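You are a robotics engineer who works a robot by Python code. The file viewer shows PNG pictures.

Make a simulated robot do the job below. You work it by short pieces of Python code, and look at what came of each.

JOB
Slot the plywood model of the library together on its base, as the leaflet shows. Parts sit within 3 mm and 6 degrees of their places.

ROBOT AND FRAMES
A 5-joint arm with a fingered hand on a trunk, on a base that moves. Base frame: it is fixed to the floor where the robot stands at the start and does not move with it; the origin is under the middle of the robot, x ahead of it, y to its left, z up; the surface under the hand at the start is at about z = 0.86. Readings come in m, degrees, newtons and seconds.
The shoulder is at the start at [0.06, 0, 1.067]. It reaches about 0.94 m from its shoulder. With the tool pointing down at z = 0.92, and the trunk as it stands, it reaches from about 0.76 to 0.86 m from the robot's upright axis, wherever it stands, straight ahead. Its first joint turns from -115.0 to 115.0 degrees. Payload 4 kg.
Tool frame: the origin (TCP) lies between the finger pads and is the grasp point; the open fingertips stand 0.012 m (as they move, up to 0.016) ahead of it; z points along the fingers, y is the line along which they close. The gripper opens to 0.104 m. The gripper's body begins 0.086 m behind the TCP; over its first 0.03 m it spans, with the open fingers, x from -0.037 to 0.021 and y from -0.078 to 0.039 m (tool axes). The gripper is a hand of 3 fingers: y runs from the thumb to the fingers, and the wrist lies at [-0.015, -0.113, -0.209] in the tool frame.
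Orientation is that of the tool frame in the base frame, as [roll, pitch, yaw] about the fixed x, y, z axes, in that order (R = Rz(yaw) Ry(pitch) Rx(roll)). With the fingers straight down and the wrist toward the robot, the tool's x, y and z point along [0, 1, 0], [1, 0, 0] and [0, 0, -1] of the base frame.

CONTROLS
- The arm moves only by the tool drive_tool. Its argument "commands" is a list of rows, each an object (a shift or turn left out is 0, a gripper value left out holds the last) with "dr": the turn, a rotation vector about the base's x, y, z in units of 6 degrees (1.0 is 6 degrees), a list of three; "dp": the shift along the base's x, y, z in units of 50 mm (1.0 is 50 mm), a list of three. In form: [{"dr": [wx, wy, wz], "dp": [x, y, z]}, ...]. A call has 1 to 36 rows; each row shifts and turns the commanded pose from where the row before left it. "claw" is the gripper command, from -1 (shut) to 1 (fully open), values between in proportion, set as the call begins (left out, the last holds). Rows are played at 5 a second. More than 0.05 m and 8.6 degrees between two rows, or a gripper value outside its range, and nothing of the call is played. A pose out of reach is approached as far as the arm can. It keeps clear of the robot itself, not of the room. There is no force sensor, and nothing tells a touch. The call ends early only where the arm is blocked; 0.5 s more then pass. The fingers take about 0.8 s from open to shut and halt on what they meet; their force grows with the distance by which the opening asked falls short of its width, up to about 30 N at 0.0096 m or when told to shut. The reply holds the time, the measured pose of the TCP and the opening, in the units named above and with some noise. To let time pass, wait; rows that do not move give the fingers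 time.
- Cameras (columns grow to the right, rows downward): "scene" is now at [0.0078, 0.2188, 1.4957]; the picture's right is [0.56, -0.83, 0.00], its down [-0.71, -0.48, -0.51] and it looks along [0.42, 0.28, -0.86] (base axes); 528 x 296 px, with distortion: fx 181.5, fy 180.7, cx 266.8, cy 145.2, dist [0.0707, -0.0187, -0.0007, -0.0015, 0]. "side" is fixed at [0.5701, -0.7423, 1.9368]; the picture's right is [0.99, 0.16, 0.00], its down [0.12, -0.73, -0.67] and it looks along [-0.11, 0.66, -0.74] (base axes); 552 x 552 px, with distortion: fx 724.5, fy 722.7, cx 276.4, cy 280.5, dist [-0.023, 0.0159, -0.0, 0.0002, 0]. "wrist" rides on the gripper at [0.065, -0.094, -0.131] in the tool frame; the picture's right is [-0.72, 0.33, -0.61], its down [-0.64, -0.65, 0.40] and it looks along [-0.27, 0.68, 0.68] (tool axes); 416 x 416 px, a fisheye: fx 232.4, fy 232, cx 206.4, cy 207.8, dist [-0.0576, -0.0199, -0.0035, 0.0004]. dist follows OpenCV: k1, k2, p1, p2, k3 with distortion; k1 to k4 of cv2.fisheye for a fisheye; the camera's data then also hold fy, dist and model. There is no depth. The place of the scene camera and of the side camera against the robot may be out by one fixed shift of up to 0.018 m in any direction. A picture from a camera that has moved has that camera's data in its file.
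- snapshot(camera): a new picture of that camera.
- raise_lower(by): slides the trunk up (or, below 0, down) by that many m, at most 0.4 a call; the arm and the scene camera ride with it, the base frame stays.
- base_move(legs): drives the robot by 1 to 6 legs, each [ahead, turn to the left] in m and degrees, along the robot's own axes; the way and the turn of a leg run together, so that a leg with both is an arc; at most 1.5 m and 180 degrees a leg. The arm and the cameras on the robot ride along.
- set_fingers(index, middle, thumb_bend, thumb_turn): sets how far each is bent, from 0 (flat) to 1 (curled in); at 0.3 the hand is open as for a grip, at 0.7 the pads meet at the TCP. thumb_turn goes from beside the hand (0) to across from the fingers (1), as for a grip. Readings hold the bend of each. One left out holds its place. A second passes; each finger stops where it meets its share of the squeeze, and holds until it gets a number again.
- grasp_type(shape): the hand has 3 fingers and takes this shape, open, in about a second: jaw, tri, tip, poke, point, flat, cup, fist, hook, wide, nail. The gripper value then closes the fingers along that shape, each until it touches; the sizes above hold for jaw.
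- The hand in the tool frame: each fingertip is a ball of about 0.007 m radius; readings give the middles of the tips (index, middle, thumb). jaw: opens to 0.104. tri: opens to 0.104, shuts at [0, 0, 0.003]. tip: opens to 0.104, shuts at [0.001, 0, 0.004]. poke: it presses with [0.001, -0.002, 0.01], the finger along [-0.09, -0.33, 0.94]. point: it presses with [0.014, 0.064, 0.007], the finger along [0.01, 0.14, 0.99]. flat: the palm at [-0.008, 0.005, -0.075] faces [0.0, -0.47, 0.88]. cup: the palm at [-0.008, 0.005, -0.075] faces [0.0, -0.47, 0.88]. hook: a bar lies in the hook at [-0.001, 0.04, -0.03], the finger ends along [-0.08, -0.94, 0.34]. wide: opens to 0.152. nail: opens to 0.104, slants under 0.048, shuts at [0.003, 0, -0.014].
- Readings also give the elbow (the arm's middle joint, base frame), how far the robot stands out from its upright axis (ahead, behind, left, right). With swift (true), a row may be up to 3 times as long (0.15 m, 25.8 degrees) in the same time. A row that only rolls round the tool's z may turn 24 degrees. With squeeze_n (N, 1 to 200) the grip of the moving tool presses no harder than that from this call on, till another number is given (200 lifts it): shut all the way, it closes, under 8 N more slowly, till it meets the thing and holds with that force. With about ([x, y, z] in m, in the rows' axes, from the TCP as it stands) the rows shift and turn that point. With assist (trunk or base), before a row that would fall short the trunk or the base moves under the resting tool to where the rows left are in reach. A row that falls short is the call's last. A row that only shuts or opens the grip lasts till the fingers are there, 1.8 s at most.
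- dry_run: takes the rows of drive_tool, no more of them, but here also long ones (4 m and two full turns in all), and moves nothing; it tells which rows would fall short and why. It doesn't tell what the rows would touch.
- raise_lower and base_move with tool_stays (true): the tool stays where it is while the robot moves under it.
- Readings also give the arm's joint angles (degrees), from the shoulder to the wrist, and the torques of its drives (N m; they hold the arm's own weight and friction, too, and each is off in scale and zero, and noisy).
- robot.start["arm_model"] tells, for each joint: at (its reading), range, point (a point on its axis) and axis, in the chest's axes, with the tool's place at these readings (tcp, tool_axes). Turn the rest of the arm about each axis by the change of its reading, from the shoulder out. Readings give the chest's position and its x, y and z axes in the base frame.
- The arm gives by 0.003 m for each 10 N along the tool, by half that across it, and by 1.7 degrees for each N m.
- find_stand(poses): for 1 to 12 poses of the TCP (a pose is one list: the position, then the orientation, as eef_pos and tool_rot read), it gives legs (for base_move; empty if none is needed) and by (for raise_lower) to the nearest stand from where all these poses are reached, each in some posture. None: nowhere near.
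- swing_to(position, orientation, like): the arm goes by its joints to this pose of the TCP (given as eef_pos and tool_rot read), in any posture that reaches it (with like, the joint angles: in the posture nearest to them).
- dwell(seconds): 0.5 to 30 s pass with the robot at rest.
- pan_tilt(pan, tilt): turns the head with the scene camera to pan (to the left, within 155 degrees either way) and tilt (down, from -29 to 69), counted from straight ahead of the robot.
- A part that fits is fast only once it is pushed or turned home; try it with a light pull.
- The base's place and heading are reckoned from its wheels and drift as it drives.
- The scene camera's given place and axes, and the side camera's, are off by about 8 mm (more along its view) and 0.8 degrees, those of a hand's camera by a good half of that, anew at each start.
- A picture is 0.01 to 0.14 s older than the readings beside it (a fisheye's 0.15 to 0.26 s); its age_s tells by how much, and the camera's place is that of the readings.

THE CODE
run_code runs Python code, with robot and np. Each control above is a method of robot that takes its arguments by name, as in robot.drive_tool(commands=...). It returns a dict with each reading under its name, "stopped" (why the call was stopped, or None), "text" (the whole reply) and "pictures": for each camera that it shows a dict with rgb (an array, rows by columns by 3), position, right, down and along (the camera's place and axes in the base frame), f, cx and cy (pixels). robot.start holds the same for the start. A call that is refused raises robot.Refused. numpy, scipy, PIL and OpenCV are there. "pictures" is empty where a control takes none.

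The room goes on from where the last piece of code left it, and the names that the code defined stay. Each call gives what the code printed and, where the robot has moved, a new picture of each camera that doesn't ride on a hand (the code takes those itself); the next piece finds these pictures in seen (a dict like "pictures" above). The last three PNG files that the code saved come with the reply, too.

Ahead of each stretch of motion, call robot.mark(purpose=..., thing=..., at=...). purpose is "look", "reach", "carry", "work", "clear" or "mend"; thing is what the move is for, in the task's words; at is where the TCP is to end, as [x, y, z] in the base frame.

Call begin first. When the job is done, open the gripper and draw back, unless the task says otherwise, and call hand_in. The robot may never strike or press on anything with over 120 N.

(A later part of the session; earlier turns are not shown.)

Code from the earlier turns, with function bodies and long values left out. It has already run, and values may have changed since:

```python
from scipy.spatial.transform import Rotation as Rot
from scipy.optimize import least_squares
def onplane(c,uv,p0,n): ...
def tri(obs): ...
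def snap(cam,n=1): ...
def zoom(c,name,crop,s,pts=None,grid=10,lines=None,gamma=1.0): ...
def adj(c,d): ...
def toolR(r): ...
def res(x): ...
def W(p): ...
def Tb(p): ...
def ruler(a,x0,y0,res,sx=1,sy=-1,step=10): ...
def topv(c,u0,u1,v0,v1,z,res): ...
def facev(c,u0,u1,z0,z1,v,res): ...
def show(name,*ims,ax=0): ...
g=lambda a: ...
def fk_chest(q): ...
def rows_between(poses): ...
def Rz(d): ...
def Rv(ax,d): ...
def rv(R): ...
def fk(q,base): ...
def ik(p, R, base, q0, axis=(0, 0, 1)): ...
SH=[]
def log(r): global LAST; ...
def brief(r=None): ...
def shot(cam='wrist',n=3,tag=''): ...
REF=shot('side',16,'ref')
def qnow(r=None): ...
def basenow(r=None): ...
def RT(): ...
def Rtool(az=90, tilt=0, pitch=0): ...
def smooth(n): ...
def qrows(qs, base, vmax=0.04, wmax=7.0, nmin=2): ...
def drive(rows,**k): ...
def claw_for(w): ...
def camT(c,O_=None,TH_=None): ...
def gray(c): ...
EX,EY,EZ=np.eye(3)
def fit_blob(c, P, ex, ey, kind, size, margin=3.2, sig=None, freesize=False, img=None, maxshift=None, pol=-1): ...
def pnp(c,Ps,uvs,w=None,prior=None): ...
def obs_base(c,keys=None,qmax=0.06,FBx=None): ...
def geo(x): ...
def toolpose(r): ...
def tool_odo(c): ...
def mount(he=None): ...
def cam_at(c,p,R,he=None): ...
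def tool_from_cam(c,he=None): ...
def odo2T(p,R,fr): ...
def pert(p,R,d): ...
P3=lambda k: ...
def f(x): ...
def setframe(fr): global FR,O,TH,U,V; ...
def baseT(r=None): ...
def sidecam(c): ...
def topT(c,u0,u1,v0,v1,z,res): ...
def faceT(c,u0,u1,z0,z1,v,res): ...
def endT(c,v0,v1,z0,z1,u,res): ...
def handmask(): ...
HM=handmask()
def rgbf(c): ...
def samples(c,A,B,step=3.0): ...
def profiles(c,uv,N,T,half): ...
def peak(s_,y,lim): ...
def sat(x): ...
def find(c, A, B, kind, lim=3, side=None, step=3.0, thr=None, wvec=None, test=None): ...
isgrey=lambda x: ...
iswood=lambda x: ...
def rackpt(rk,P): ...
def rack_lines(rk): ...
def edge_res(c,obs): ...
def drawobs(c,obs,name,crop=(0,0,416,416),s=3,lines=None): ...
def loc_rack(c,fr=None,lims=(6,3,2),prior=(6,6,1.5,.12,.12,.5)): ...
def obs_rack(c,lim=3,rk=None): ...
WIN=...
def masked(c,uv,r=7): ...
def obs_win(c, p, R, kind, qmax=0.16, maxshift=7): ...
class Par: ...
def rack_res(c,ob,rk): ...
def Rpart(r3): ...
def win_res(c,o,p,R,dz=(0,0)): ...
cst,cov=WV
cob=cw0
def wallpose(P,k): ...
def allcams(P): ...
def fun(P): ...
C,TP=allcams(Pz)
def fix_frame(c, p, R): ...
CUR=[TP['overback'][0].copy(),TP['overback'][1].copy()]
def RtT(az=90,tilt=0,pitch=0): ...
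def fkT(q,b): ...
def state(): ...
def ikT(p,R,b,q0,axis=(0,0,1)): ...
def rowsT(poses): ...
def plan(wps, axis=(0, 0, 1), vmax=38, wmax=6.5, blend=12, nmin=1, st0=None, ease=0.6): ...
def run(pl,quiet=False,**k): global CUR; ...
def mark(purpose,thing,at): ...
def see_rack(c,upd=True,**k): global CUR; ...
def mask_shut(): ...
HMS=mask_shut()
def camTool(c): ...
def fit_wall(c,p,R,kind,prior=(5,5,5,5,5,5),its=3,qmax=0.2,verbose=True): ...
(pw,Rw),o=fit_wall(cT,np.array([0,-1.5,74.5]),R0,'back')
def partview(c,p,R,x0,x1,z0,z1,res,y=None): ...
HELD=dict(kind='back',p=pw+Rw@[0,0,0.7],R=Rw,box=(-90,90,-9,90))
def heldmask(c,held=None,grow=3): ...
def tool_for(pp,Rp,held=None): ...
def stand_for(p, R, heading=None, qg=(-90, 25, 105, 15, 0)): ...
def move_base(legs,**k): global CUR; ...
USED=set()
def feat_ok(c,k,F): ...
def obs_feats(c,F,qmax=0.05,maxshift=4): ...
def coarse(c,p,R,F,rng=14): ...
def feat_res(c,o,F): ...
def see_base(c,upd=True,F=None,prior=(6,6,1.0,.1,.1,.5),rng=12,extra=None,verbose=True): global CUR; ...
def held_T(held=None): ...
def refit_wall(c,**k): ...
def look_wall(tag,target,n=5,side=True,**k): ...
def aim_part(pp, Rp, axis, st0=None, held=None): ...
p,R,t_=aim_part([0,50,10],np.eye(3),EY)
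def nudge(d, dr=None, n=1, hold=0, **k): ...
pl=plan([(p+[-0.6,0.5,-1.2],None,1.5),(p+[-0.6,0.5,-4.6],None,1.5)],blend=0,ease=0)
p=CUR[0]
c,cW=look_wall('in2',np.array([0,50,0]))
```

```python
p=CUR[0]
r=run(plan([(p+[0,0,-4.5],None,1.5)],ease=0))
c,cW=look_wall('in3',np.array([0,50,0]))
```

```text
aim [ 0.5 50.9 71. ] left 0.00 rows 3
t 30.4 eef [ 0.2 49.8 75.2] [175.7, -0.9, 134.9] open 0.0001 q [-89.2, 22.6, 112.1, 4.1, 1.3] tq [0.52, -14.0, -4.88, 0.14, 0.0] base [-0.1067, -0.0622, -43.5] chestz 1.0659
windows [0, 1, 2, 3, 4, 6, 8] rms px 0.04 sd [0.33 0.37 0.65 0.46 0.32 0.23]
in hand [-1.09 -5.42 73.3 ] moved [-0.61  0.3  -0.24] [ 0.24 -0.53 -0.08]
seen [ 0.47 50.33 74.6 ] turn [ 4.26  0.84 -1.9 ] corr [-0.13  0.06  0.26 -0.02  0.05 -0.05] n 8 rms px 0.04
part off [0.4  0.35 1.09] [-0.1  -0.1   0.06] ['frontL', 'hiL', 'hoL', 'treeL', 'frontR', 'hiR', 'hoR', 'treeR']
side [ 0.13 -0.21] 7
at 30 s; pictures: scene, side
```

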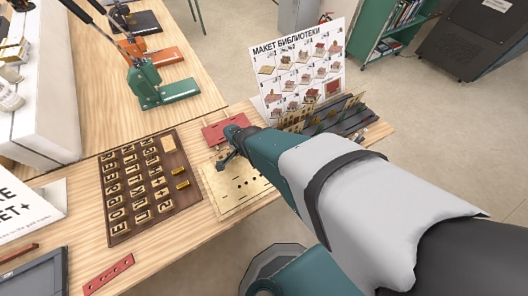

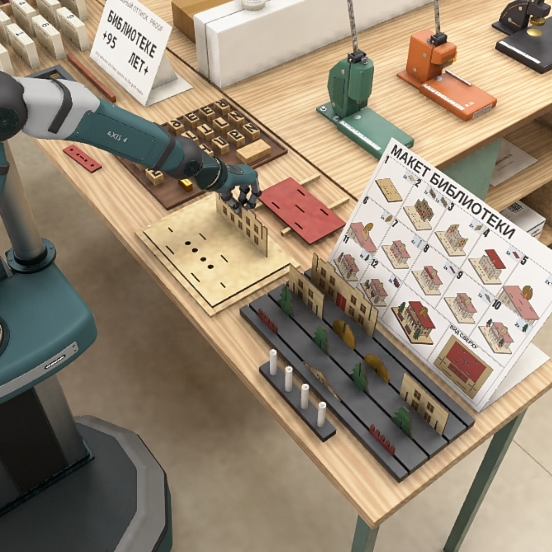

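```python
cl=[x for x in SH if x['tag']=='liftback' and x['cam']=='wrist'][0]; c2=camTool(cl); c2['mask']=HMS
(pl_,Rl_),_=fit_wall(c2,np.array([-1,-5.5,73.5]),Rw,'back')
def edge_off(c,p,R,a,b,out,**k):
    y=1.5*np.sign((np.asarray(c['position'])-p)@R[:,1]); A=p+R@[a[0],y,a[1]]; B=p+R@[b[0],y,b[1]]; o3=R@[out[0],0,out[1]]
    P,m,N,s_=find(c,A,B,'edge',side=o3,step=1.5,**k)
    if len(P)==0: return None
    Q=onplane(c,m,A,R[:,1]); d=(Q-P)@o3; return round(float(np.median(d)),2),round(float(d.std()),2),len(d)
for nm,a,b,o in[('bottom L',(-86,0),(-56,0),(0,-1)),('bottom mid',(-22,0),(22,0),(0,-1)),('tab L',(-48,-8),(-32,-8),(0,-1)),('tab R',(32,-8),(48,-8),(0,-1)),('top',(-70,80),(-55,80),(0,1)),('toptab',(-48,88),(-32,88),(0,1)),('left',(-90,5),(-90,35),(-1,0)),('right',(90,5),(90,75),(1,0))]:
    print(nm,edge_off(c2,pl_,Rl_,a,b,o,lim=2.5,wvec=[-.33,-.33,-.33] if nm!='right' else None))
p=CUR[0]
r=run(plan([(p+[0,0,-4],None,1.5)],ease=0))
c,cW=look_wall('in4',np.array([0,50,0]))
```

```text
windows [0, 1, 2, 3, 4, 6, 8] rms px 0.04 sd [0.34 0.37 0.66 0.46 0.32 0.23]
bottom L (1.11, 0.39, 20)
bottom mid (4.33, 0.95, 28)
tab L (-0.64, 0.2, 10)
tab R (0.62, 0.17, 8)
top (0.1, 0.1, 14)
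toptab (0.89, 0.11, 15)
left (-0.11, 0.39, 9)
right (-0.49, 0.18, 34)
aim [ 0.5 50.3 70.6] left 0.00 rows 3
t 31.2 eef [-0.4 52.2 73.6] [175.5, -0.9, 134.8] open 0.0001 q [-89.2, 22.8, 112.1, 3.7, 1.3] tq [-0.13, -8.57, -1.4, 1.03, -0.05] base [-0.1067, -0.0622, -43.5] chestz 1.0659
windows [0, 1, 2, 3, 4, 6, 8] rms px 0.05 sd [0.34 0.37 0.65 0.47 0.32 0.23]
in hand [-1.03 -6.04 72.73] moved [ 0.06 -0.62 -0.57] [-0.63 -0.03 -0.03]
seen [ 0.64 50.71 74.11] turn [ 4.47  0.89 -1.92] corr [ 0.16 -1.01  0.24  0.01  0.05  0.02] n 8 rms px 0.04
part off [0.43 0.35 1.12] [-0.51 -0.08  0.01] ['frontL', 'hiL', 'hoL', 'treeL', 'frontR', 'hiR', 'hoR', 'treeR']
side [ 0.22 -0.26] 7
at 31 s; pictures: scene, side
```

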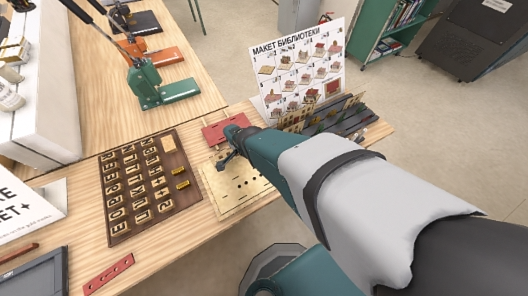

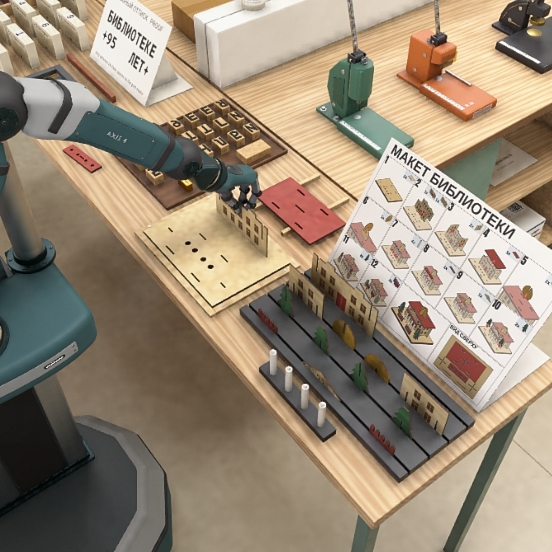

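```python
for k in WIN: WIN[k]=[(x,24.8 if z<30 else 55.8) for x,z in WIN[k]]
HELD['p']=HELD['p']-HELD['R']@[0,0,1.0]
p=CUR[0]
r=run(plan([(p+[0,0,8.3],None,3)],ease=0))
c,cW=look_wall('pull',np.array([0,50,0]))
```

```text
aim [ 0.6 50.7 82.4] left 0.00 rows 3
t 32.1 eef [ 0.4 49.3 75.8] [176.0, -1.0, 134.9] open 0.0001 q [-89.2, 22.4, 112.2, 4.4, 1.3] tq [0.23, -18.81, -7.26, -0.71, 0.1] base [-0.1067, -0.0622, -43.5] chestz 1.0656
windows [0, 1, 2, 3, 4, 6, 8] rms px 0.04 sd [0.34 0.37 0.65 0.46 0.32 0.23]
in hand [-0.99 -5.74 74.34] moved [0.06 0.39 0.62] [0.34 0.04 0.03]
seen [ 0.63 50.76 74.57] turn [ 4.07  0.85 -1.9 ] corr [-0.01  0.57 -1.07  0.03 -0.03  0.  ] n 8 rms px 0.04
part off [0.41 0.3  0.01] [-0.57 -0.07  0.06] ['frontL', 'hiL', 'hoL', 'treeL', 'frontR', 'hiR', 'hoR', 'treeR']
side [-0.17 -0.5 ] 7
at 32 s; pictures: scene, side
```

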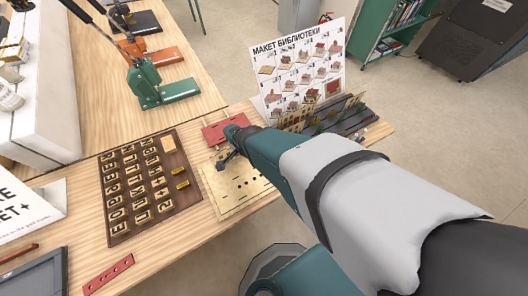

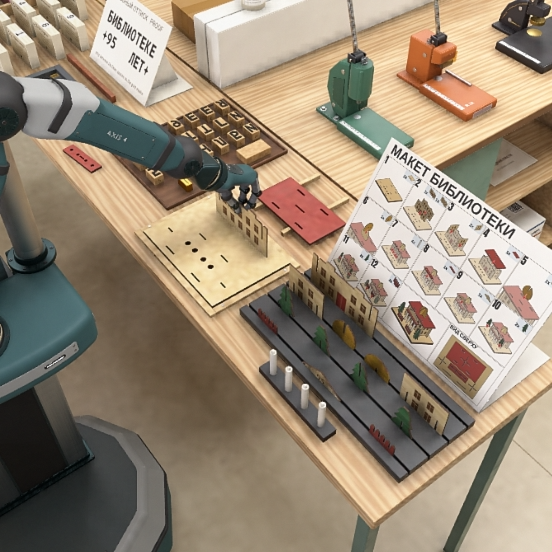

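```python
GRIP=dict(p=np.array([-0.6,-5.6,74.4]),R=HELD['R'].copy()); print(rv(RtT()@GRIP['R']))
GRIP['R']=RtT().T@Rot.from_rotvec(np.radians([-4.2,0,1.8])).as_matrix()
USED|={'backL','backR'}
mark('clear','back wall',[0,50,130])
drive([dict(dp=[0,0,0])],claw=claw_for(0.022))
pF,RF=tool_for([285.5,80.7,1.0],Rv(EX,-1.0),GRIP); print(pF,rv(RF@RtT().T))
p=CUR[0]
r=run(plan([(p+[0,0,28],None,25),([0,62,132],RF)],blend=15))
c=shot('wrist',4,'afterback'); c['mask']=HM; cW=see_base(c,rng=0,prior=(2,2,2,.2,.2,.4))
cW['mask']=HM; (pb,Rb),o=fit_wall(cW,np.array([0,50,0.]),np.eye(3),'back'); print('back wall',np.round(pb,2),np.round(rv(Rb),2))
mark('reach','front wall',pF)
d,q,l,b1=stand_for(pF,RF); print(d,q,l)
move_base([[d/1000,0]])
c=shot('wrist',4,'overfront'); c['mask']=HM; cW=see_rack(c)
(pf,Rf),o=fit_wall(cW,np.array([285.5,80.7,1.0]),Rv(EX,-1.5),'front',prior=(4,1,1,1.5,.3,.3)); print('front wall',np.round(pf,2),np.round(rv(Rf),2))
zoom(c,'a.png',(20,120,300,416),3.6,grid=20,gamma=0.8)
```

```text
[-4.63959593 -0.9311562   1.95684687]
[284.99041591  82.15512227  75.59693655] [ 3.20008225 -0.01570629 -1.7997624 ]
aim [ -0.  62. 132.] left 1.11 rows 3
t 34.3 eef [ -0.3  61.5 132.7] [176.9, -0.2, 135.7] open 0.0221 q [-89.3, 18.9, 105.9, 15.1, 0.3] tq [-0.36, -17.61, -8.09, -0.68, 0.03] base [-0.1067, -0.0622, -43.5] chestz 1.0658
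seen [ -0.14  60.26 129.01] turn [ 3.13  0.2  -1.07] corr [ 0.08 -1.79 -4.12  0.07  0.04 -0.1 ] n 9 rms px 0.03
windows [0, 1, 2, 3, 4, 5, 6, 8] rms px 0.04 sd [0.35 0.4  0.77 0.44 0.32 0.23]
back wall [ 2.000e-01  4.998e+01 -2.000e-02] [-1.76  0.02 -0.12]
274.3576503021093 [-8.83415840e+01  2.68577234e+01  1.03782649e+02  9.17130644e+00
  5.74868809e-02] -0.007309108848397432
t 36.5 eef [279.9  57.7 132. ] [176.9, -0.2, 135.7] open 0.0221 q [-89.3, 18.9, 106.0, 14.9, 0.3] tq [-0.11, -19.02, -7.92, -0.69, 0.06] base [0.0925, -0.2528, -43.3] chestz 1.0673
seen [274.   63.5 130.8] turn [ 3.17  0.04 -0.92] corr [-4.8   5.54 -0.78  0.07 -0.18  0.15] n [('g0', 42), ('g1', 51), ('g2', 13), ('g3', 34), ('F', 65), ('B', 29), ('L0', 8), ('R0', 4), ('L1', 8), ('R1', 4), ('L2', 8)]
windows [0, 1, 2, 3] rms px 0.09 sd [0.3  0.58 1.03 0.58 0.26 0.28]
front wall [284.16  80.57   0.4 ] [-1.14 -0.05  0.03]
at 36 s; pictures: scene, side, a.png
```

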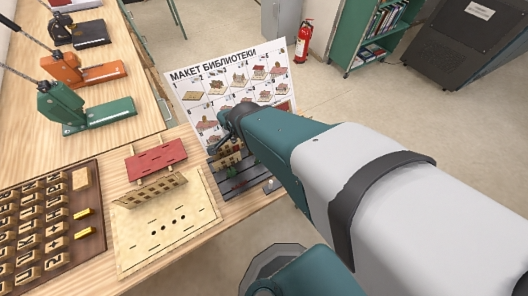

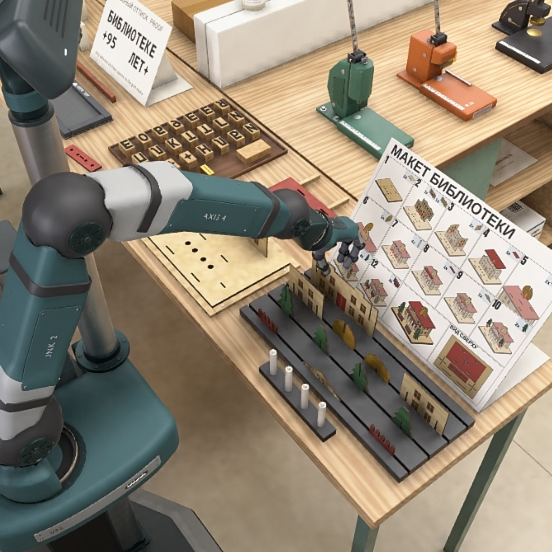

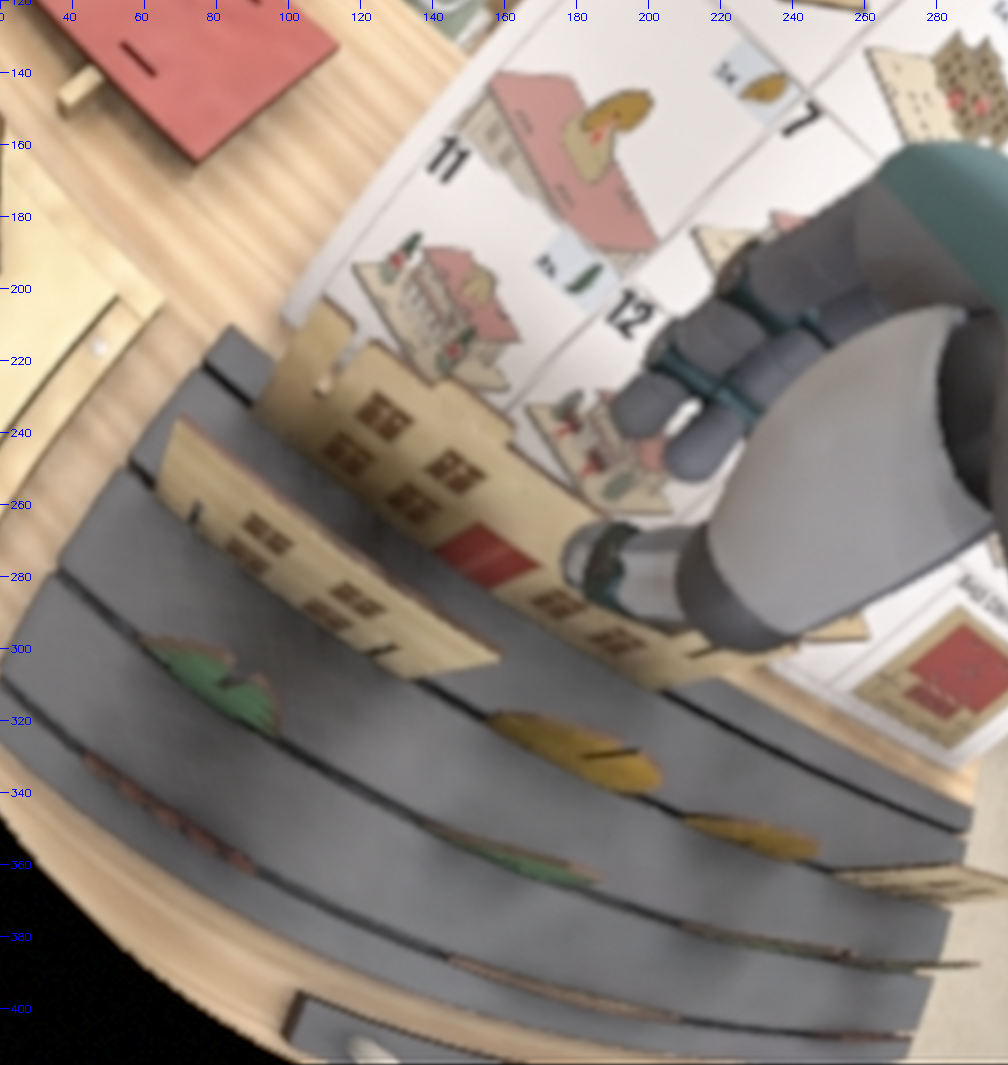

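```python
for x in SH:
    if x['cam']=='wrist' and 'pose' in x: print(x['tag'],round(x['pose'][0][2],1),round(tool_odo(x)[0][2]-x['pose'][0][2],2))
pF,RF=tool_for([284.3,80.6,0.5],Rv(EX,-1.1),GRIP)
r=run(plan([(pF+[0,-1.5,36],RF),(pF,RF,22)],blend=8))
r=drive([dict(dp=[0,0,0])],claw=-1); print(r['fingertips'])
mark('carry','front wall',[0,-20,74])
p=CUR[0]
r=run(plan([(p+[0,0,20],None,14),(p+[0,-1,70],None),([p[0],40,172],None),([p[0],-20,176],None)],blend=20))
HELD=dict(kind='front',p=GRIP['p'].copy(),R=GRIP['R'].copy(),box=(-90,90,-9,90))
c=shot('wrist',5,'liftfront'); refit_wall(c); print(rv(RtT()@HELD['R']))
c['mask']=heldmask(c,grow=4); cW=see_rack(c,prior=(2,2,.7,.1,.1,.3),lims=(3,2))
zoom(c,'a.png',(60,150,300,360),4,grid=20,gamma=0.8)
```

```text
aboveback 107.6 869.01
gripback 74.1 868.23
liftback 175.9 872.09
arrive 180.2 868.52
hover 85.2 868.3
hover2 84.3 867.36
in1 80.4 866.72
in2 75.5 867.55
in3 74.6 867.62
in4 74.1 867.56
pull 74.6 868.8
afterback 129.0 872.18
overfront 130.8 870.07
aim [283.8  82.2  75.1] left 0.01 rows 4
t 37.7 eef [283.4  83.3  75.2] [176.9, -0.1, 134.9] open 0.0221 q [-88.4, 26.6, 104.7, 8.6, 0.2] tq [-0.13, -21.05, -7.57, -0.69, 0.06] base [0.0924, -0.2527, -43.3] chestz 1.0673
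[[0.0031, 0.0045, 0.0043], [-0.0107, 0.0049, 0.003], [0.0004, -0.0075, 0.0029]]
aim [283.8 -20.  176. ] left -0.36 rows 8
t 41.1 eef [283.2 -19.7 177.9] [176.7, -0.3, 134.3] open 0.0002 q [-88.0, 2.7, 119.1, 18.1, 0.4] tq [-0.34, -12.41, -8.92, -0.62, 0.05] base [0.0924, -0.2527, -43.3] chestz 1.0673
windows [0, 1, 2, 3, 4, 6] rms px 0.03 sd [0.34 0.38 0.66 0.48 0.32 0.23]
in hand [-1.41 -8.93 75.62] moved [-0.81 -3.33  1.22] [-1.32 -0.92 -1.26]
[-5.50417675 -0.98629487  0.57593083]
seen [285.9 -20.4 177.8] turn [ 3.25  0.18 -2.41] corr [ 2.08 -1.04  0.7   0.   -0.05 -0.02] n [('g0', 37), ('g1', 42), ('L0', 7), ('R0', 4), ('L1', 6), ('R1', 3), ('L2', 4)]
at 41 s; pictures: scene, side, a.png
```

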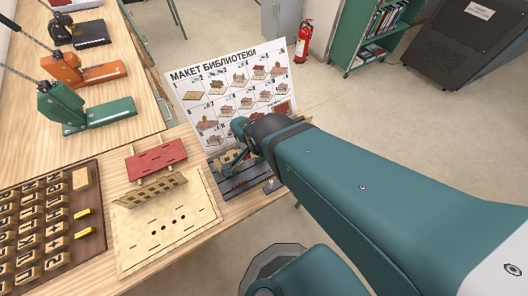

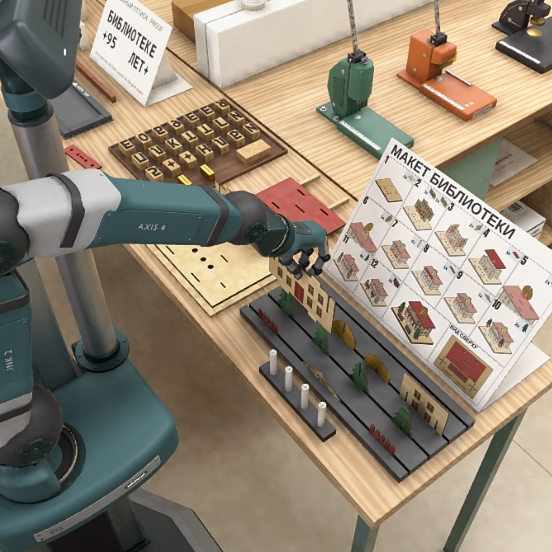

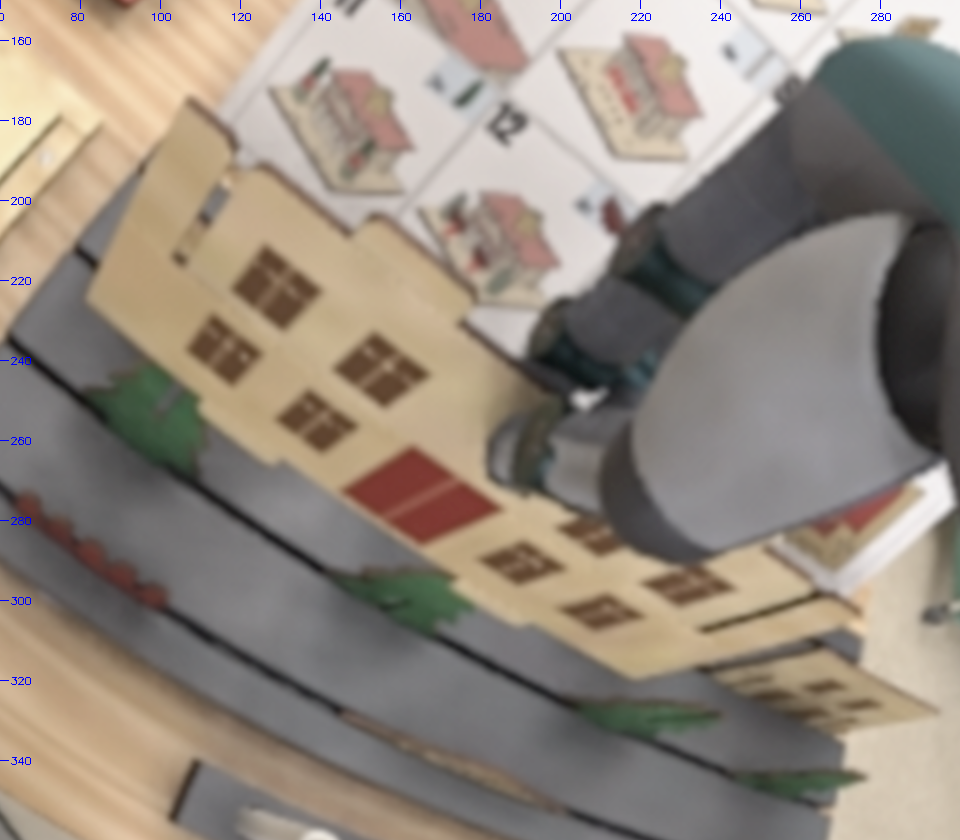

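```python
p,R=tool_for([0,-20,0],np.eye(3)); d,q,l,b1=stand_for(p,R); print(d,q,l)
move_base([[d/1000,0]])
c=shot('wrist',4,'arrive'); refit_wall(c); c['mask']=heldmask(c)
cW=see_base(c,prior=(8,8,1,.15,.15,1)); print(list(c['ob']))
p,R,t_=aim_part([0,-20,11.5],np.eye(3),EY); print('tilt',t_)
r=run(plan([(p+[0,0,35],R),(p,R,20)],axis=EY))
for i in range(4):
    c=shot('wrist',1,'t%d'%i); c['mask']=heldmask(c,grow=1); print(c['age_s'],c['position']); see_base(c,upd=False,rng=0,prior=(2,2,2,.2,.2,.4))
```

```text
-261.8904583694956 [-90.66856316  12.74242192 127.16000201  -2.40035681   1.50264443] -0.009119598889265721
t 43.0 eef [ 23.8 -20.6 177. ] [176.9, -0.1, 134.1] open 0.0002 q [-88.0, 2.7, 119.0, 18.3, 0.4] tq [-1.05, -12.74, -8.44, -0.67, 0.14] base [-0.0988, -0.0703, -43.5] chestz 1.0671
windows [0, 1, 2, 3, 4, 6] rms px 0.03 sd [0.34 0.38 0.66 0.48 0.32 0.23]
in hand [-1.08 -9.34 75.41] moved [ 0.33 -0.41 -0.2 ] [-0.54  0.1   1.14]
seen [ 22.73 -22.16 178.06] turn [ 2.99  0.06 -2.4 ] corr [-1.41 -1.34  1.05 -0.06 -0.08  0.13] n 10 rms px 0.05
['frontL', 'hiL', 'hoL', 'treeL', 'fenceL', 'frontR', 'hiR', 'hoR', 'treeR', 'fenceR']
tilt 0.7007087882950338
aim [  1.1 -18.7  87.5] left 0.00 rows 5
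t 44.4 eef [ -0.2 -19.8  86.7] [174.1, -2.0, 134.9] open 0.0002 q [-90.3, 11.4, 126.9, -1.2, 2.7] tq [0.49, -14.92, -7.29, -0.7, 0.11] base [-0.0986, -0.0704, -43.5] chestz 1.0662
0.179 [0.1594 0.2338 1.0777]
seen [  2.96 -18.98  88.51] turn [ 5.83  1.75 -1.81] corr [ 3.15  0.23  1.9  -0.06 -0.09 -0.05] n 8 rms px 0.05
0.179 [0.1594 0.2338 1.0777]
seen [  2.96 -18.98  88.5 ] turn [ 5.82  1.74 -1.81] corr [ 3.15  0.24  1.88 -0.06 -0.09 -0.05] n 8 rms px 0.05
0.179 [0.1594 0.2338 1.0777]
seen [  2.96 -18.98  88.51] turn [ 5.83  1.75 -1.8 ] corr [ 3.15  0.23  1.9  -0.06 -0.09 -0.05] n 8 rms px 0.05
0.179 [0.1594 0.2338 1.0777]
seen [  2.95 -18.98  88.51] turn [ 5.82  1.74 -1.81] corr [ 3.15  0.23  1.89 -0.06 -0.09 -0.05] n 8 rms px 0.05
at 44 s; pictures: scene, side
```

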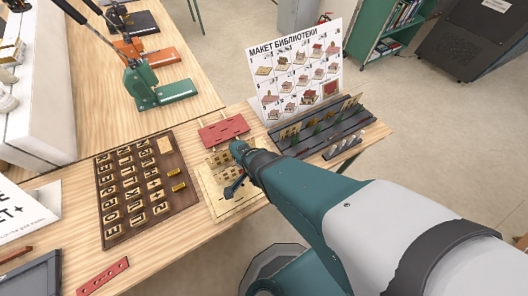

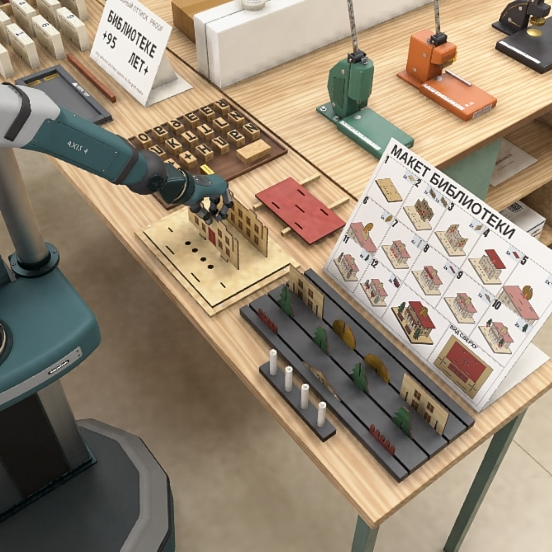

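```python
log(robot.dwell(seconds=0.5)); brief()
c,cW=look_wall('hover',np.array([0,-20,0]))
print(c['age_s'],c['position'])
zoom(c,'a.png',(80,200,250,340),7,grid=20)
```

```text
t 44.9 eef [ -0.1 -19.8  87.1] [174.1, -1.9, 134.8] open 0.0002 q [-90.3, 11.3, 126.9, -1.2, 2.7] tq [0.11, -14.72, -7.28, -0.68, 0.13] base [-0.0986, -0.0704, -43.5] chestz 1.0662
windows [0, 1, 2, 3, 4, 6] rms px 0.04 sd [0.34 0.38 0.66 0.48 0.32 0.23]
in hand [-1.29 -9.61 75.32] moved [-0.21 -0.27 -0.1 ] [-0.22 -0.15  0.13]
seen [  3.21 -18.43  87.38] turn [ 5.88  1.71 -1.85] corr [ 3.22  0.87  0.37 -0.02 -0.08 -0.04] n 8 rms px 0.06
part off [ 2.06 -0.26 11.48] [-0.38  0.74  0.03] ['hiL', 'hoL', 'treeL', 'fenceL', 'hiR', 'hoR', 'treeR', 'fenceR']
side [-0.37 -0.17] 5
0.191 [0.1594 0.2337 1.078 ]
at 45 s; pictures: scene, side, a.png
```

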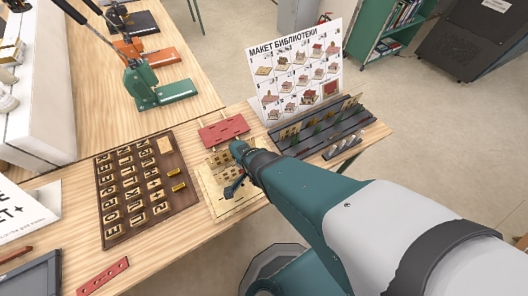

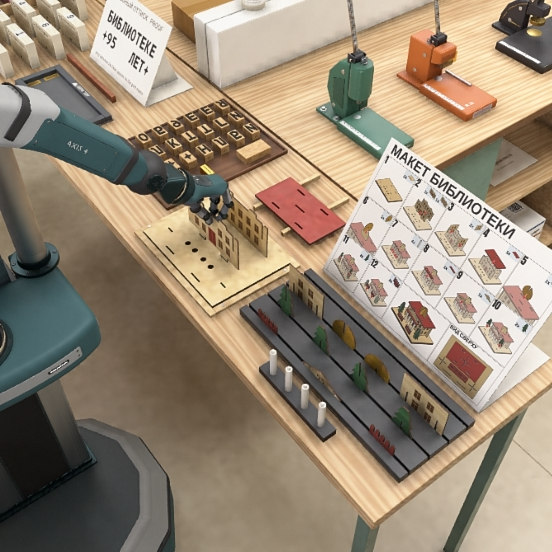

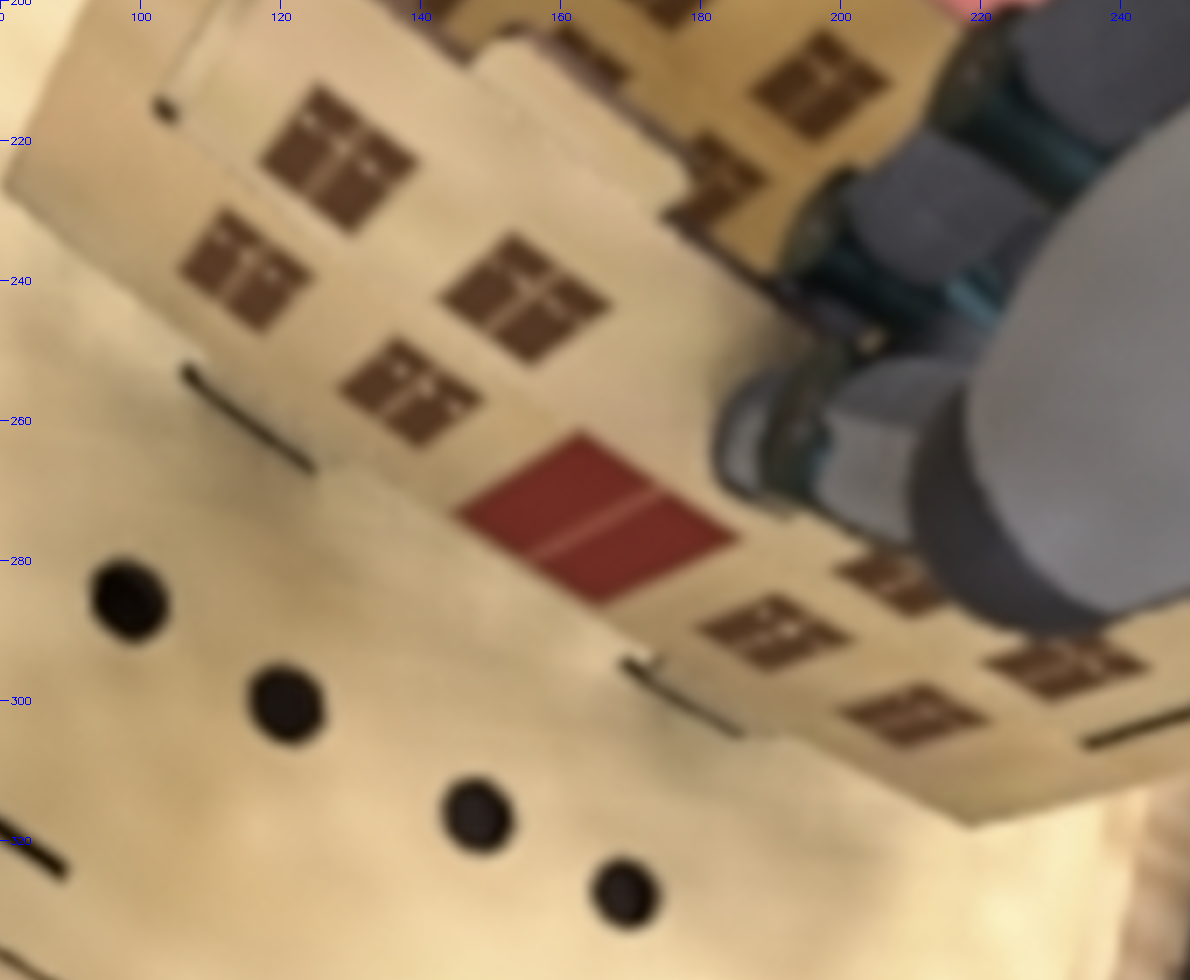

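```python
HOLD=[dict(dp=[0,0,0])]
def runh(pl,h=2,**k):
    pl=dict(pl); pl['rows']=pl['rows']+HOLD*h; return run(pl,**k)
p,R,t_=aim_part([0.15,-19.85,10],np.eye(3),EY); print(t_)
r=runh(plan([(p,R,3)],axis=EY,nmin=2))
c,cW=look_wall('hover2',np.array([0,-20,0]))
```

```text
0.9305215331899573
aim [  1.6 -18.5  85.9] left 0.00 rows 4
t 46.0 eef [  1.7 -17.6  85.7] [173.5, -1.7, 135.2] open 0.0002 q [-90.5, 11.5, 127.3, -2.2, 2.7] tq [0.12, -14.09, -7.66, -0.62, 0.1] base [-0.0986, -0.0704, -43.5] chestz 1.0662
windows [0, 1, 2, 3, 4, 6] rms px 0.04 sd [0.34 0.38 0.66 0.48 0.32 0.23]
in hand [-1.29 -9.62 75.35] moved [-0.   -0.01  0.03] [-0.02  0.01  0.  ]
seen [  1.41 -19.04  86.04] turn [ 6.4   1.74 -1.62] corr [ 0.01 -2.24  0.24 -0.03  0.02 -0.09] n 7 rms px 0.03
part off [ 0.26 -0.2  10.08] [0.12 0.76 0.26] ['hiL', 'hoL', 'treeL', 'hiR', 'hoR', 'treeR', 'fenceR']
side [-0.01  0.5 ] 5
at 46 s; pictures: scene, side
```

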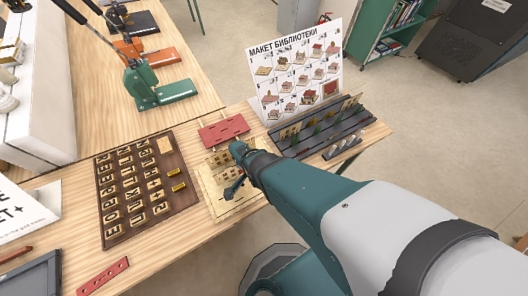

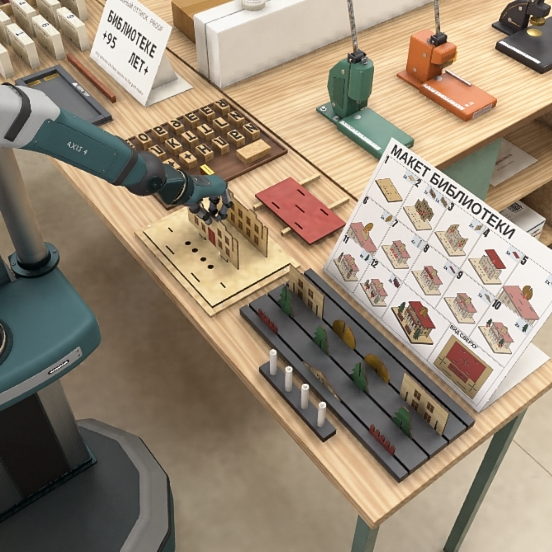

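```python
mark('work','front wall',CUR[0]+[0,0,-10])
p=CUR[0]
r=runh(plan([(p+[0,0.25,-1.5],None,1.5),(p+[0,0.25,-5.5],None,1.5)],blend=0,ease=0),1)
c,cW=look_wall('in1',np.array([0,-20,0]))
```

```text
aim [  1.4 -18.8  80.5] left -0.00 rows 5
t 47.1 eef [  2.1 -18.6  80.7] [173.7, -1.7, 135.0] open 0.0002 q [-90.5, 12.3, 127.4, -3.1, 2.7] tq [-0.19, -14.49, -6.9, -0.74, 0.11] base [-0.0986, -0.0704, -43.5] chestz 1.0662
windows [0, 1, 2, 3, 4, 6] rms px 0.04 sd [0.34 0.38 0.66 0.48 0.32 0.23]
in hand [-1.33 -9.89 75.2 ] moved [-0.04 -0.27 -0.16] [-0.18 -0.05 -0.08]
seen [  1.68 -18.03  81.02] turn [ 6.31  1.68 -1.66] corr [ 0.08  0.27  1.25 -0.03  0.    0.05] n 8 rms px 0.04
part off [0.63 0.4  5.19] [-0.14  0.65  0.14] ['hiL', 'hoL', 'treeL', 'fenceL', 'hiR', 'hoR', 'treeR', 'fenceR']
side [-0.15 -0.79] 5
at 47 s; pictures: scene, side
```

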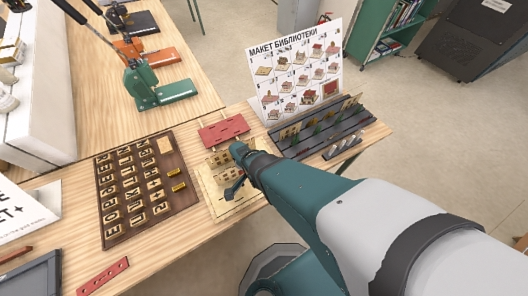

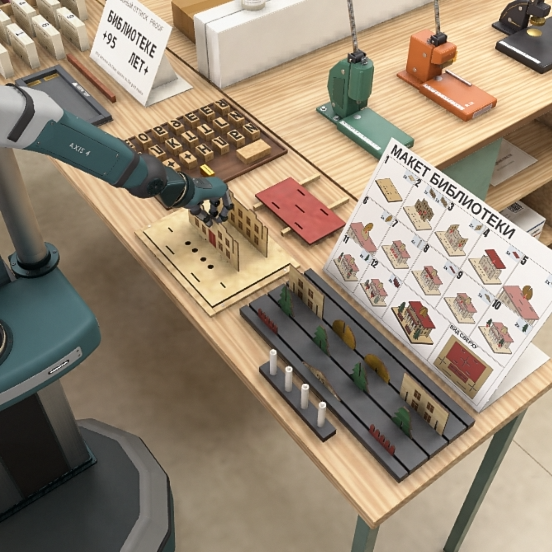

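```python
p=CUR[0]
r=runh(plan([(p+[-0.2,-0.3,-8.3],None,2)],ease=0),1)
c,cW=look_wall('in2',np.array([0,-20,0]))
cso=[x for x in SH if x['tag']=='overbase' and x['cam']=='side'][0]; cS=sidecam(cso); p,R=TP['overbase']
cwo=cam_at(cob,p,R)
for nm,uv,x in[('thumb tip',(194.1,166.3),0),('thumb IP',(191.5,161),-8),('thumb MCP',(185,147.5),0),('thumb base',(184,134),0),('mid tip',(216,160.2),-11),('mid DIP',(222.9,155),-19),('mid PIP',(227.5,142),-21),('mid base',(220.4,126.7),-15)]:
    print(nm,np.round(R.T@(onplane(cS,[uv],p+R[:,0]*x,R[:,0])[0]-p),1))
for nm,a,b in[('thumb MCP',(185,147.5),(226,286)),('thumb IP',(190.5,160),(190,283)),('thumb base',(184,134),(290,240))]:
    q,e=tri([(cS,a),(cwo,b)]); print(nm,np.round(R.T@(q-p),1),np.round(e,1))
```

```text
aim [  1.5 -18.3  72.7] left 0.02 rows 6
t 48.8 eef [  1.5 -19.   74.6] [173.4, -1.8, 135.2] open 0.0002 q [-90.5, 13.0, 127.7, -4.3, 2.7] tq [1.34, -10.64, -3.9, 0.06, -0.09] base [-0.0986, -0.0704, -43.5] chestz 1.0662
windows [0, 1, 2, 3, 4, 6] rms px 0.03 sd [0.34 0.38 0.65 0.48 0.33 0.23]
in hand [ -2.24 -10.28  74.62] moved [-0.9  -0.39 -0.58] [-0.28 -0.71 -0.22]
seen [  0.79 -17.85  74.96] turn [ 6.58  1.75 -1.55] corr [-0.83  0.99 -0.06 -0.03  0.03  0.03] n 7 rms px 0.03
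part off [ 0.56  0.46 -0.38] [-0.15  0.    0.03] ['hiL', 'hoL', 'treeL', 'hiR', 'hoR', 'treeR', 'fenceR']
side [-0.13  0.04] 5
thumb tip [ -0.  -23.5   7.9]
thumb IP [ -8.  -32.4 -14.8]
thumb MCP [ -0.  -39.1 -45.9]
thumb base [  0.  -37.9 -77.4]
mid tip [-11.   21.7   6.9]
mid DIP [-19.   33.8  -5.6]
mid PIP [-21.   45.2 -33.8]
mid base [-15.   34.8 -71.5]
thumb MCP [  0.4 -39.  -45.6] [0.1 0.1]
thumb IP [  2.  -29.8  -8.9] [1. 1.]
thumb base [  2.7 -32.3 -81.5] [7.3 7.3]
at 49 s; pictures: scene, side
```

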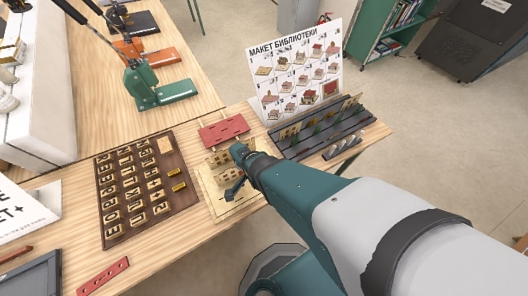

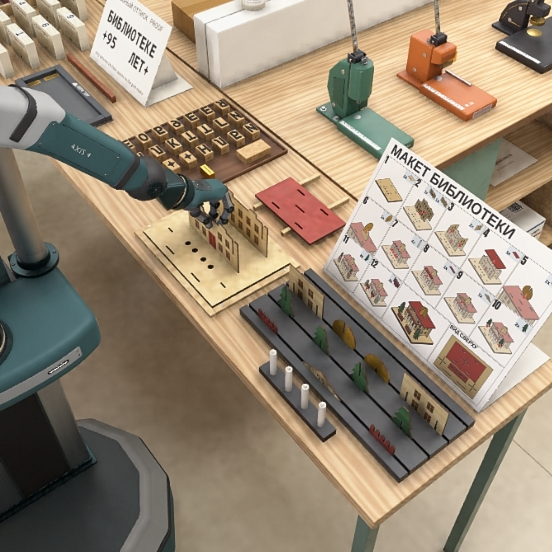

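```python
USED|={'frontL','frontR'}
def by(tag,cam='wrist',i=-1): return [x for x in SH if x['tag']==tag and x['cam']==cam][i]
def posed(c): 
    d=cam_at(c,*c['pose']); return d
cov['pose']=TP['overback']; cst['pose']=TP['start']; cob['pose']=TP['overbase']
def fit_wall_multi(cams,p,R,kind,prior=(4,1,1,1.5,.3,.3),qmax=0.2):
    x=np.zeros(6)
    for it in range(3):
        os=[obs_win(c,*pert(p,R,x),kind,qmax=qmax,maxshift=8) for c in cams]
        s_=least_squares(lambda x:np.concatenate([win_res(c,o,*pert(p,R,x)) for c,o in zip(cams,os)]+[x/prior]),x,loss='soft_l1'); x=s_.x
    print([(list(o),round(win_res(c,o,*pert(p,R,x)).std()*.25,2) if o else None) for c,o in zip(cams,os)])
    return pert(p,R,x)
cS=sidecam(REF)
s1=fit_wall_multi([cS,posed(by('overfront'))],np.array([233.5,35.3,-9]),np.eye(3),'side',qmax=0.25); print(s1[0],rv(s1[1]))
s2=fit_wall_multi([cS,posed(by('overback')),posed(by('aboveback'))],np.array([544,35.3,-9]),np.eye(3),'side',qmax=0.25); print(s2[0],rv(s2[1]))
R_H0=RtT().T@Rot.from_rotvec(np.radians([-5.0,0,1.5])).as_matrix(); PINCH=np.array([-1,-0.8,3.5])
def grip_for(zg,theta=0,xg=0,flip=False):
    # part frame in the tool frame for a pinch at (xg,0,zg) of the part, hand slanted by theta in the part's plane
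    R=R_H0@Rv(EY,theta)
    return dict(R=R,p=PINCH-R@[xg,0,zg])
G=grip_for(66,34); p,R=tool_for(*s1,G); print(p,R[:,2]); print(stand_for(p,R))
Rp=Rz(90)
for u in(-75,75):
    p,R=tool_for([u,15,0],Rp,G); print(p,R[:,2],stand_for(p,R,heading=55,qg=(-90,45,70,30,0)))
```

```text
[([0, 1, 2, 3], np.float64(0.11)), ([0, 1, 3], np.float64(0.08))]
[234.29954147  35.34865715  -8.86709578] [0.66621448 0.03617916 0.06275571]
[([0, 1, 2, 3], np.float64(0.09)), ([0], np.float64(0.01)), ([0, 1, 2, 3], np.float64(0.72))]
[544.66756888  34.85996049  -7.78191999] [0.89264275 0.36884675 0.10422979]
[231.53852582  35.06806965  59.53583505] [ 0.55738958  0.0973482  -0.82452422]
(np.float64(-158.61381149630805), array([-57.68766508,  34.76375837, 100.59079234,  -8.52963683,
       -44.1076592 ]), np.float64(-0.00046965950735883044), array([-1.96796650e+02, -5.20955053e+02, -2.52338396e-02,  1.97782026e+02]))
[-75.51781546  12.19592204  68.39979456] [-0.08714578  0.55801149 -0.82524468] (np.float64(656.7952186964058), array([-92.31567174,  80.60015747,  12.30126219,  33.33551307,
       -44.68539881]), np.float64(0.06355802671913686), array([ 618.61230126, -521.31417051,   55.        ,  197.78202578]))
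[74.48218454 12.19592204 68.39979456] [-0.08714578  0.55801149 -0.82524468] (np.float64(806.8982133242016), array([-92.31580073,  80.60312801,  12.30126493,  33.32180852,
       -44.68628177]), np.float64(0.06420883767386953), array([ 768.71528133, -521.38027791,   55.        ,  197.78202578]))
at 49 s; pictures: none, as the robot has not moved
```

```python
def hand_caps(w):
    # rough capsules (a,b,r) in the tool frame for the jaw shape at opening w (mm)
    t=(w-30)/2; C=[]
    th=[(0,-22.6-t,4.5),(0,-31-0.78*t,-12),(0,-39-0.42*t,-46),(0,-36,-80)]
    for a,b,r in zip(th[:-1],th[1:],(7.8,9,13)): C.append((a,b,r))
    for x0,x1 in((6,10),(-11,-15)):
        f=[(x0,21.7+t,4.5),(x0+.2*(x1-x0),33+0.7*t,-8),(x0+.5*(x1-x0),44+0.42*t,-34),(x1,33,-72)]
        for a,b,r in zip(f[:-1],f[1:],(7.8,8.5,9.5)): C.append((a,b,r))
    C+=[((-8,22,-92),(-10,-50,-125),26),((-15,-55,-130),(-15,-113,-209),42),((65,-94,-135),(65,-100,-145),20),((65,-94,-135),(10,-75,-150),7)]
    return C
def slab(u0,u1,v0,v1,z0,z1): return (np.array([u0,v0,z0],float),np.array([u1,v1,z1],float))
OBST=dict(table=slab(-900,635,-150,305,-60,-14),rack=slab(170,609,-75,100,-14,5.4),base=slab(-145,145,-125,95,-14,0),
 back=slab(-90,90,47,54,0,88),front=slab(-90,90,-23,-17,0,88),side1=slab(184,284,33,37,0,72),side2=slab(494,595,33,37,0,72),
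 domeA=slab(315,375,33,37,0,52),domeB=slab(404,465,33,37,0,44),pedi=slab(338,444,-57,-53,0,28),fence1=slab(205,263,-57,-53,0,28),fence2=slab(516,574,-57,-53,0,28))
for n,u,h in(('treeA1',231,73),('treeB1',334,64),('treeA2',437,73),('treeB2',544,64)):
    OBST[n]=slab(u-9,u+9,-12,-8,0,h); OBST[n+'_']=slab(u-16,u+16,-12,-8,0,h-25); OBST[n+'__']=slab(u-24,u+24,-12,-8,0,h-50)
for i in range(4): OBST['col%d'%i]=slab(324+44*i-6,324+44*i+6,-117,-105,0,66)
for k in range(9): OBST['leaf%d'%k]=slab(175,602,113+k*17.5,300,-14+30*k,16+30*k)
def clearance(p,R,w,skip=(),top=3):
    P=[];r=[]
    for a,b,rr in hand_caps(w):
        for t in np.linspace(0,1,7): P.append(np.array(a)*(1-t)+np.array(b)*t); r.append(rr)
    P=p+np.array(P)@R.T; r=np.array(r); out=[]
    for k,(lo,hi) in OBST.items():
        if k.rstrip('_') in skip: continue
        d=np.linalg.norm(np.maximum(0,np.maximum(lo-P,P-hi)),axis=1)-r; out.append((round(float(d.min()),1),k,int(d.argmin()//7)))
    return sorted(out)[:top]
def path_clear(pl,w,skip=()):
    return sorted([clearance(p,R,w,skip,1)[0] for p,R in pl['poses'][1:]])[:2]
for th in(40,43,46):
    G=grip_for(65,th); p,R=tool_for(*s1,G); a=stand_for(p,R); print(th,np.round(a[0]),np.round(a[1],1),clearance(p,R,20,('side1',)))
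    p,R=tool_for(*s2,G); a=stand_for(p,R); print('   ',np.round(a[0]),clearance(p,R,20,('side2',)))
    p,R=tool_for([-75,15,0],Rz(90),G); a=stand_for(p,R,heading=50,qg=(-90,45,70,30,0)); print('   ',np.round(a[0]),np.round(a[1],1),clearance(p,R,20))
```

```text
40 -215.0 [-54.1  39.   95.5 -11.  -50.2] [(2.5, 'treeA1', 1), (13.5, 'treeA1_', 1), (32.0, 'treeA1__', 0)]
    102.0 [(4.8, 'treeB2', 1), (21.0, 'treeB2_', 0), (37.5, 'col2', 11)]
    559.0 [-93.7  53.9  65.4   4.7 -50.7] [(-1.9, 'front', 2), (16.6, 'back', 6), (53.4, 'base', 3)]
43 -241.0 [-52.6  41.1  92.9 -12.3 -53. ] [(2.9, 'treeA1', 1), (13.1, 'treeA1_', 1), (29.1, 'front', 11)]
    75.0 [(4.6, 'treeB2', 1), (20.8, 'treeB2_', 0), (32.0, 'col2', 11)]
    520.0 [-92.2  48.2  77.4  -3.4 -53.5] [(-3.6, 'front', 2), (17.0, 'back', 6), (53.1, 'base', 3)]
46 -266.0 [-51.1  43.3  90.1 -13.6 -55.8] [(3.3, 'treeA1', 1), (12.7, 'treeA1_', 1), (27.0, 'front', 11)]
    50.0 [(4.6, 'treeB2', 1), (20.4, 'treeB2_', 1), (26.8, 'col2', 11)]
    487.0 [-90.8  44.2  86.3 -10.2 -56.3] [(-5.4, 'front', 2), (17.4, 'back', 6), (52.9, 'base', 3)]
at 49 s; pictures: none, as the robot has not moved
```

```python
OBST['back']=slab(-90,90,48,53,0,80); OBST['front']=slab(-90,90,-23,-17.5,0,80)
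for sx in(-1,1):
    OBST['btab%d'%sx]=slab(40*sx-12,40*sx+12,48,54,0,88); OBST['ftab%d'%sx]=slab(40*sx-12,40*sx+12,-23,-17.5,0,88)
for th,xg,zg in[(40,6,67),(40,10,67),(40,12,67),(38,10,67)]:
    G=grip_for(zg,th,xg); print(th,xg,zg)
    p,R=tool_for(*s1,G); print('  s1',clearance(p,R,16,('side1',),2))
    p,R=tool_for(*s2,G); print('  s2',clearance(p,R,16,('side2',),2))
    for u in(-75,75):
        p,R=tool_for([u,15,0],Rz(90),G); print('  ',u,clearance(p,R,0),clearance(p,R,16))
```

```text
40 6 67
  s1 [(2.7, 'treeA1', 1), (16.1, 'treeA1_', 1)]
  s2 [(6.7, 'treeB2', 1), (23.8, 'treeB2_', 0)]
   -75 [(2.2, 'ftab-1', 2), (9.6, 'front', 2), (11.2, 'back', 6)] [(2.0, 'ftab-1', 2), (9.4, 'front', 2), (11.5, 'back', 6)]
   75 [(-1.5, 'ftab1', 5), (4.8, 'front', 4), (11.2, 'back', 6)] [(-1.4, 'ftab1', 5), (5.0, 'front', 4), (11.5, 'back', 6)]
40 10 67
  s1 [(2.6, 'treeA1', 1), (16.1, 'treeA1_', 1)]
  s2 [(6.6, 'treeB2', 1), (23.7, 'treeB2_', 0)]
   -75 [(4.5, 'ftab-1', 2), (7.2, 'back', 6), (11.2, 'front', 2)] [(4.3, 'ftab-1', 2), (7.5, 'back', 6), (11.0, 'front', 2)]
   75 [(1.7, 'ftab1', 5), (7.0, 'front', 5), (7.2, 'back', 6)] [(1.9, 'ftab1', 5), (7.2, 'front', 5), (7.5, 'back', 6)]
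40 12 67
  s1 [(2.6, 'treeA1', 1), (16.1, 'treeA1_', 1)]
  s2 [(6.6, 'treeB2', 1), (23.7, 'treeB2_', 0)]
   -75 [(5.2, 'back', 6), (5.8, 'ftab-1', 2), (12.1, 'front', 2)] [(5.5, 'back', 6), (5.7, 'ftab-1', 2), (12.0, 'front', 2)]
   75 [(2.9, 'ftab1', 5), (5.2, 'back', 6), (8.3, 'front', 5)] [(3.0, 'ftab1', 5), (5.5, 'back', 6), (7.5, 'btab1', 6)]
38 10 67
  s1 [(2.9, 'treeA1', 1), (16.4, 'treeA1_', 1)]
  s2 [(6.9, 'treeB2', 1), (23.8, 'treeB2_', 0)]
   -75 [(6.1, 'ftab-1', 2), (6.9, 'back', 6), (12.7, 'front', 2)] [(5.9, 'ftab-1', 2), (7.2, 'back', 6), (12.5, 'front', 2)]
   75 [(3.2, 'ftab1', 5), (6.9, 'back', 6), (8.5, 'front', 5)] [(3.2, 'ftab1', 5), (7.2, 'back', 6), (8.6, 'front', 5)]
at 49 s; pictures: none, as the robot has not moved
```

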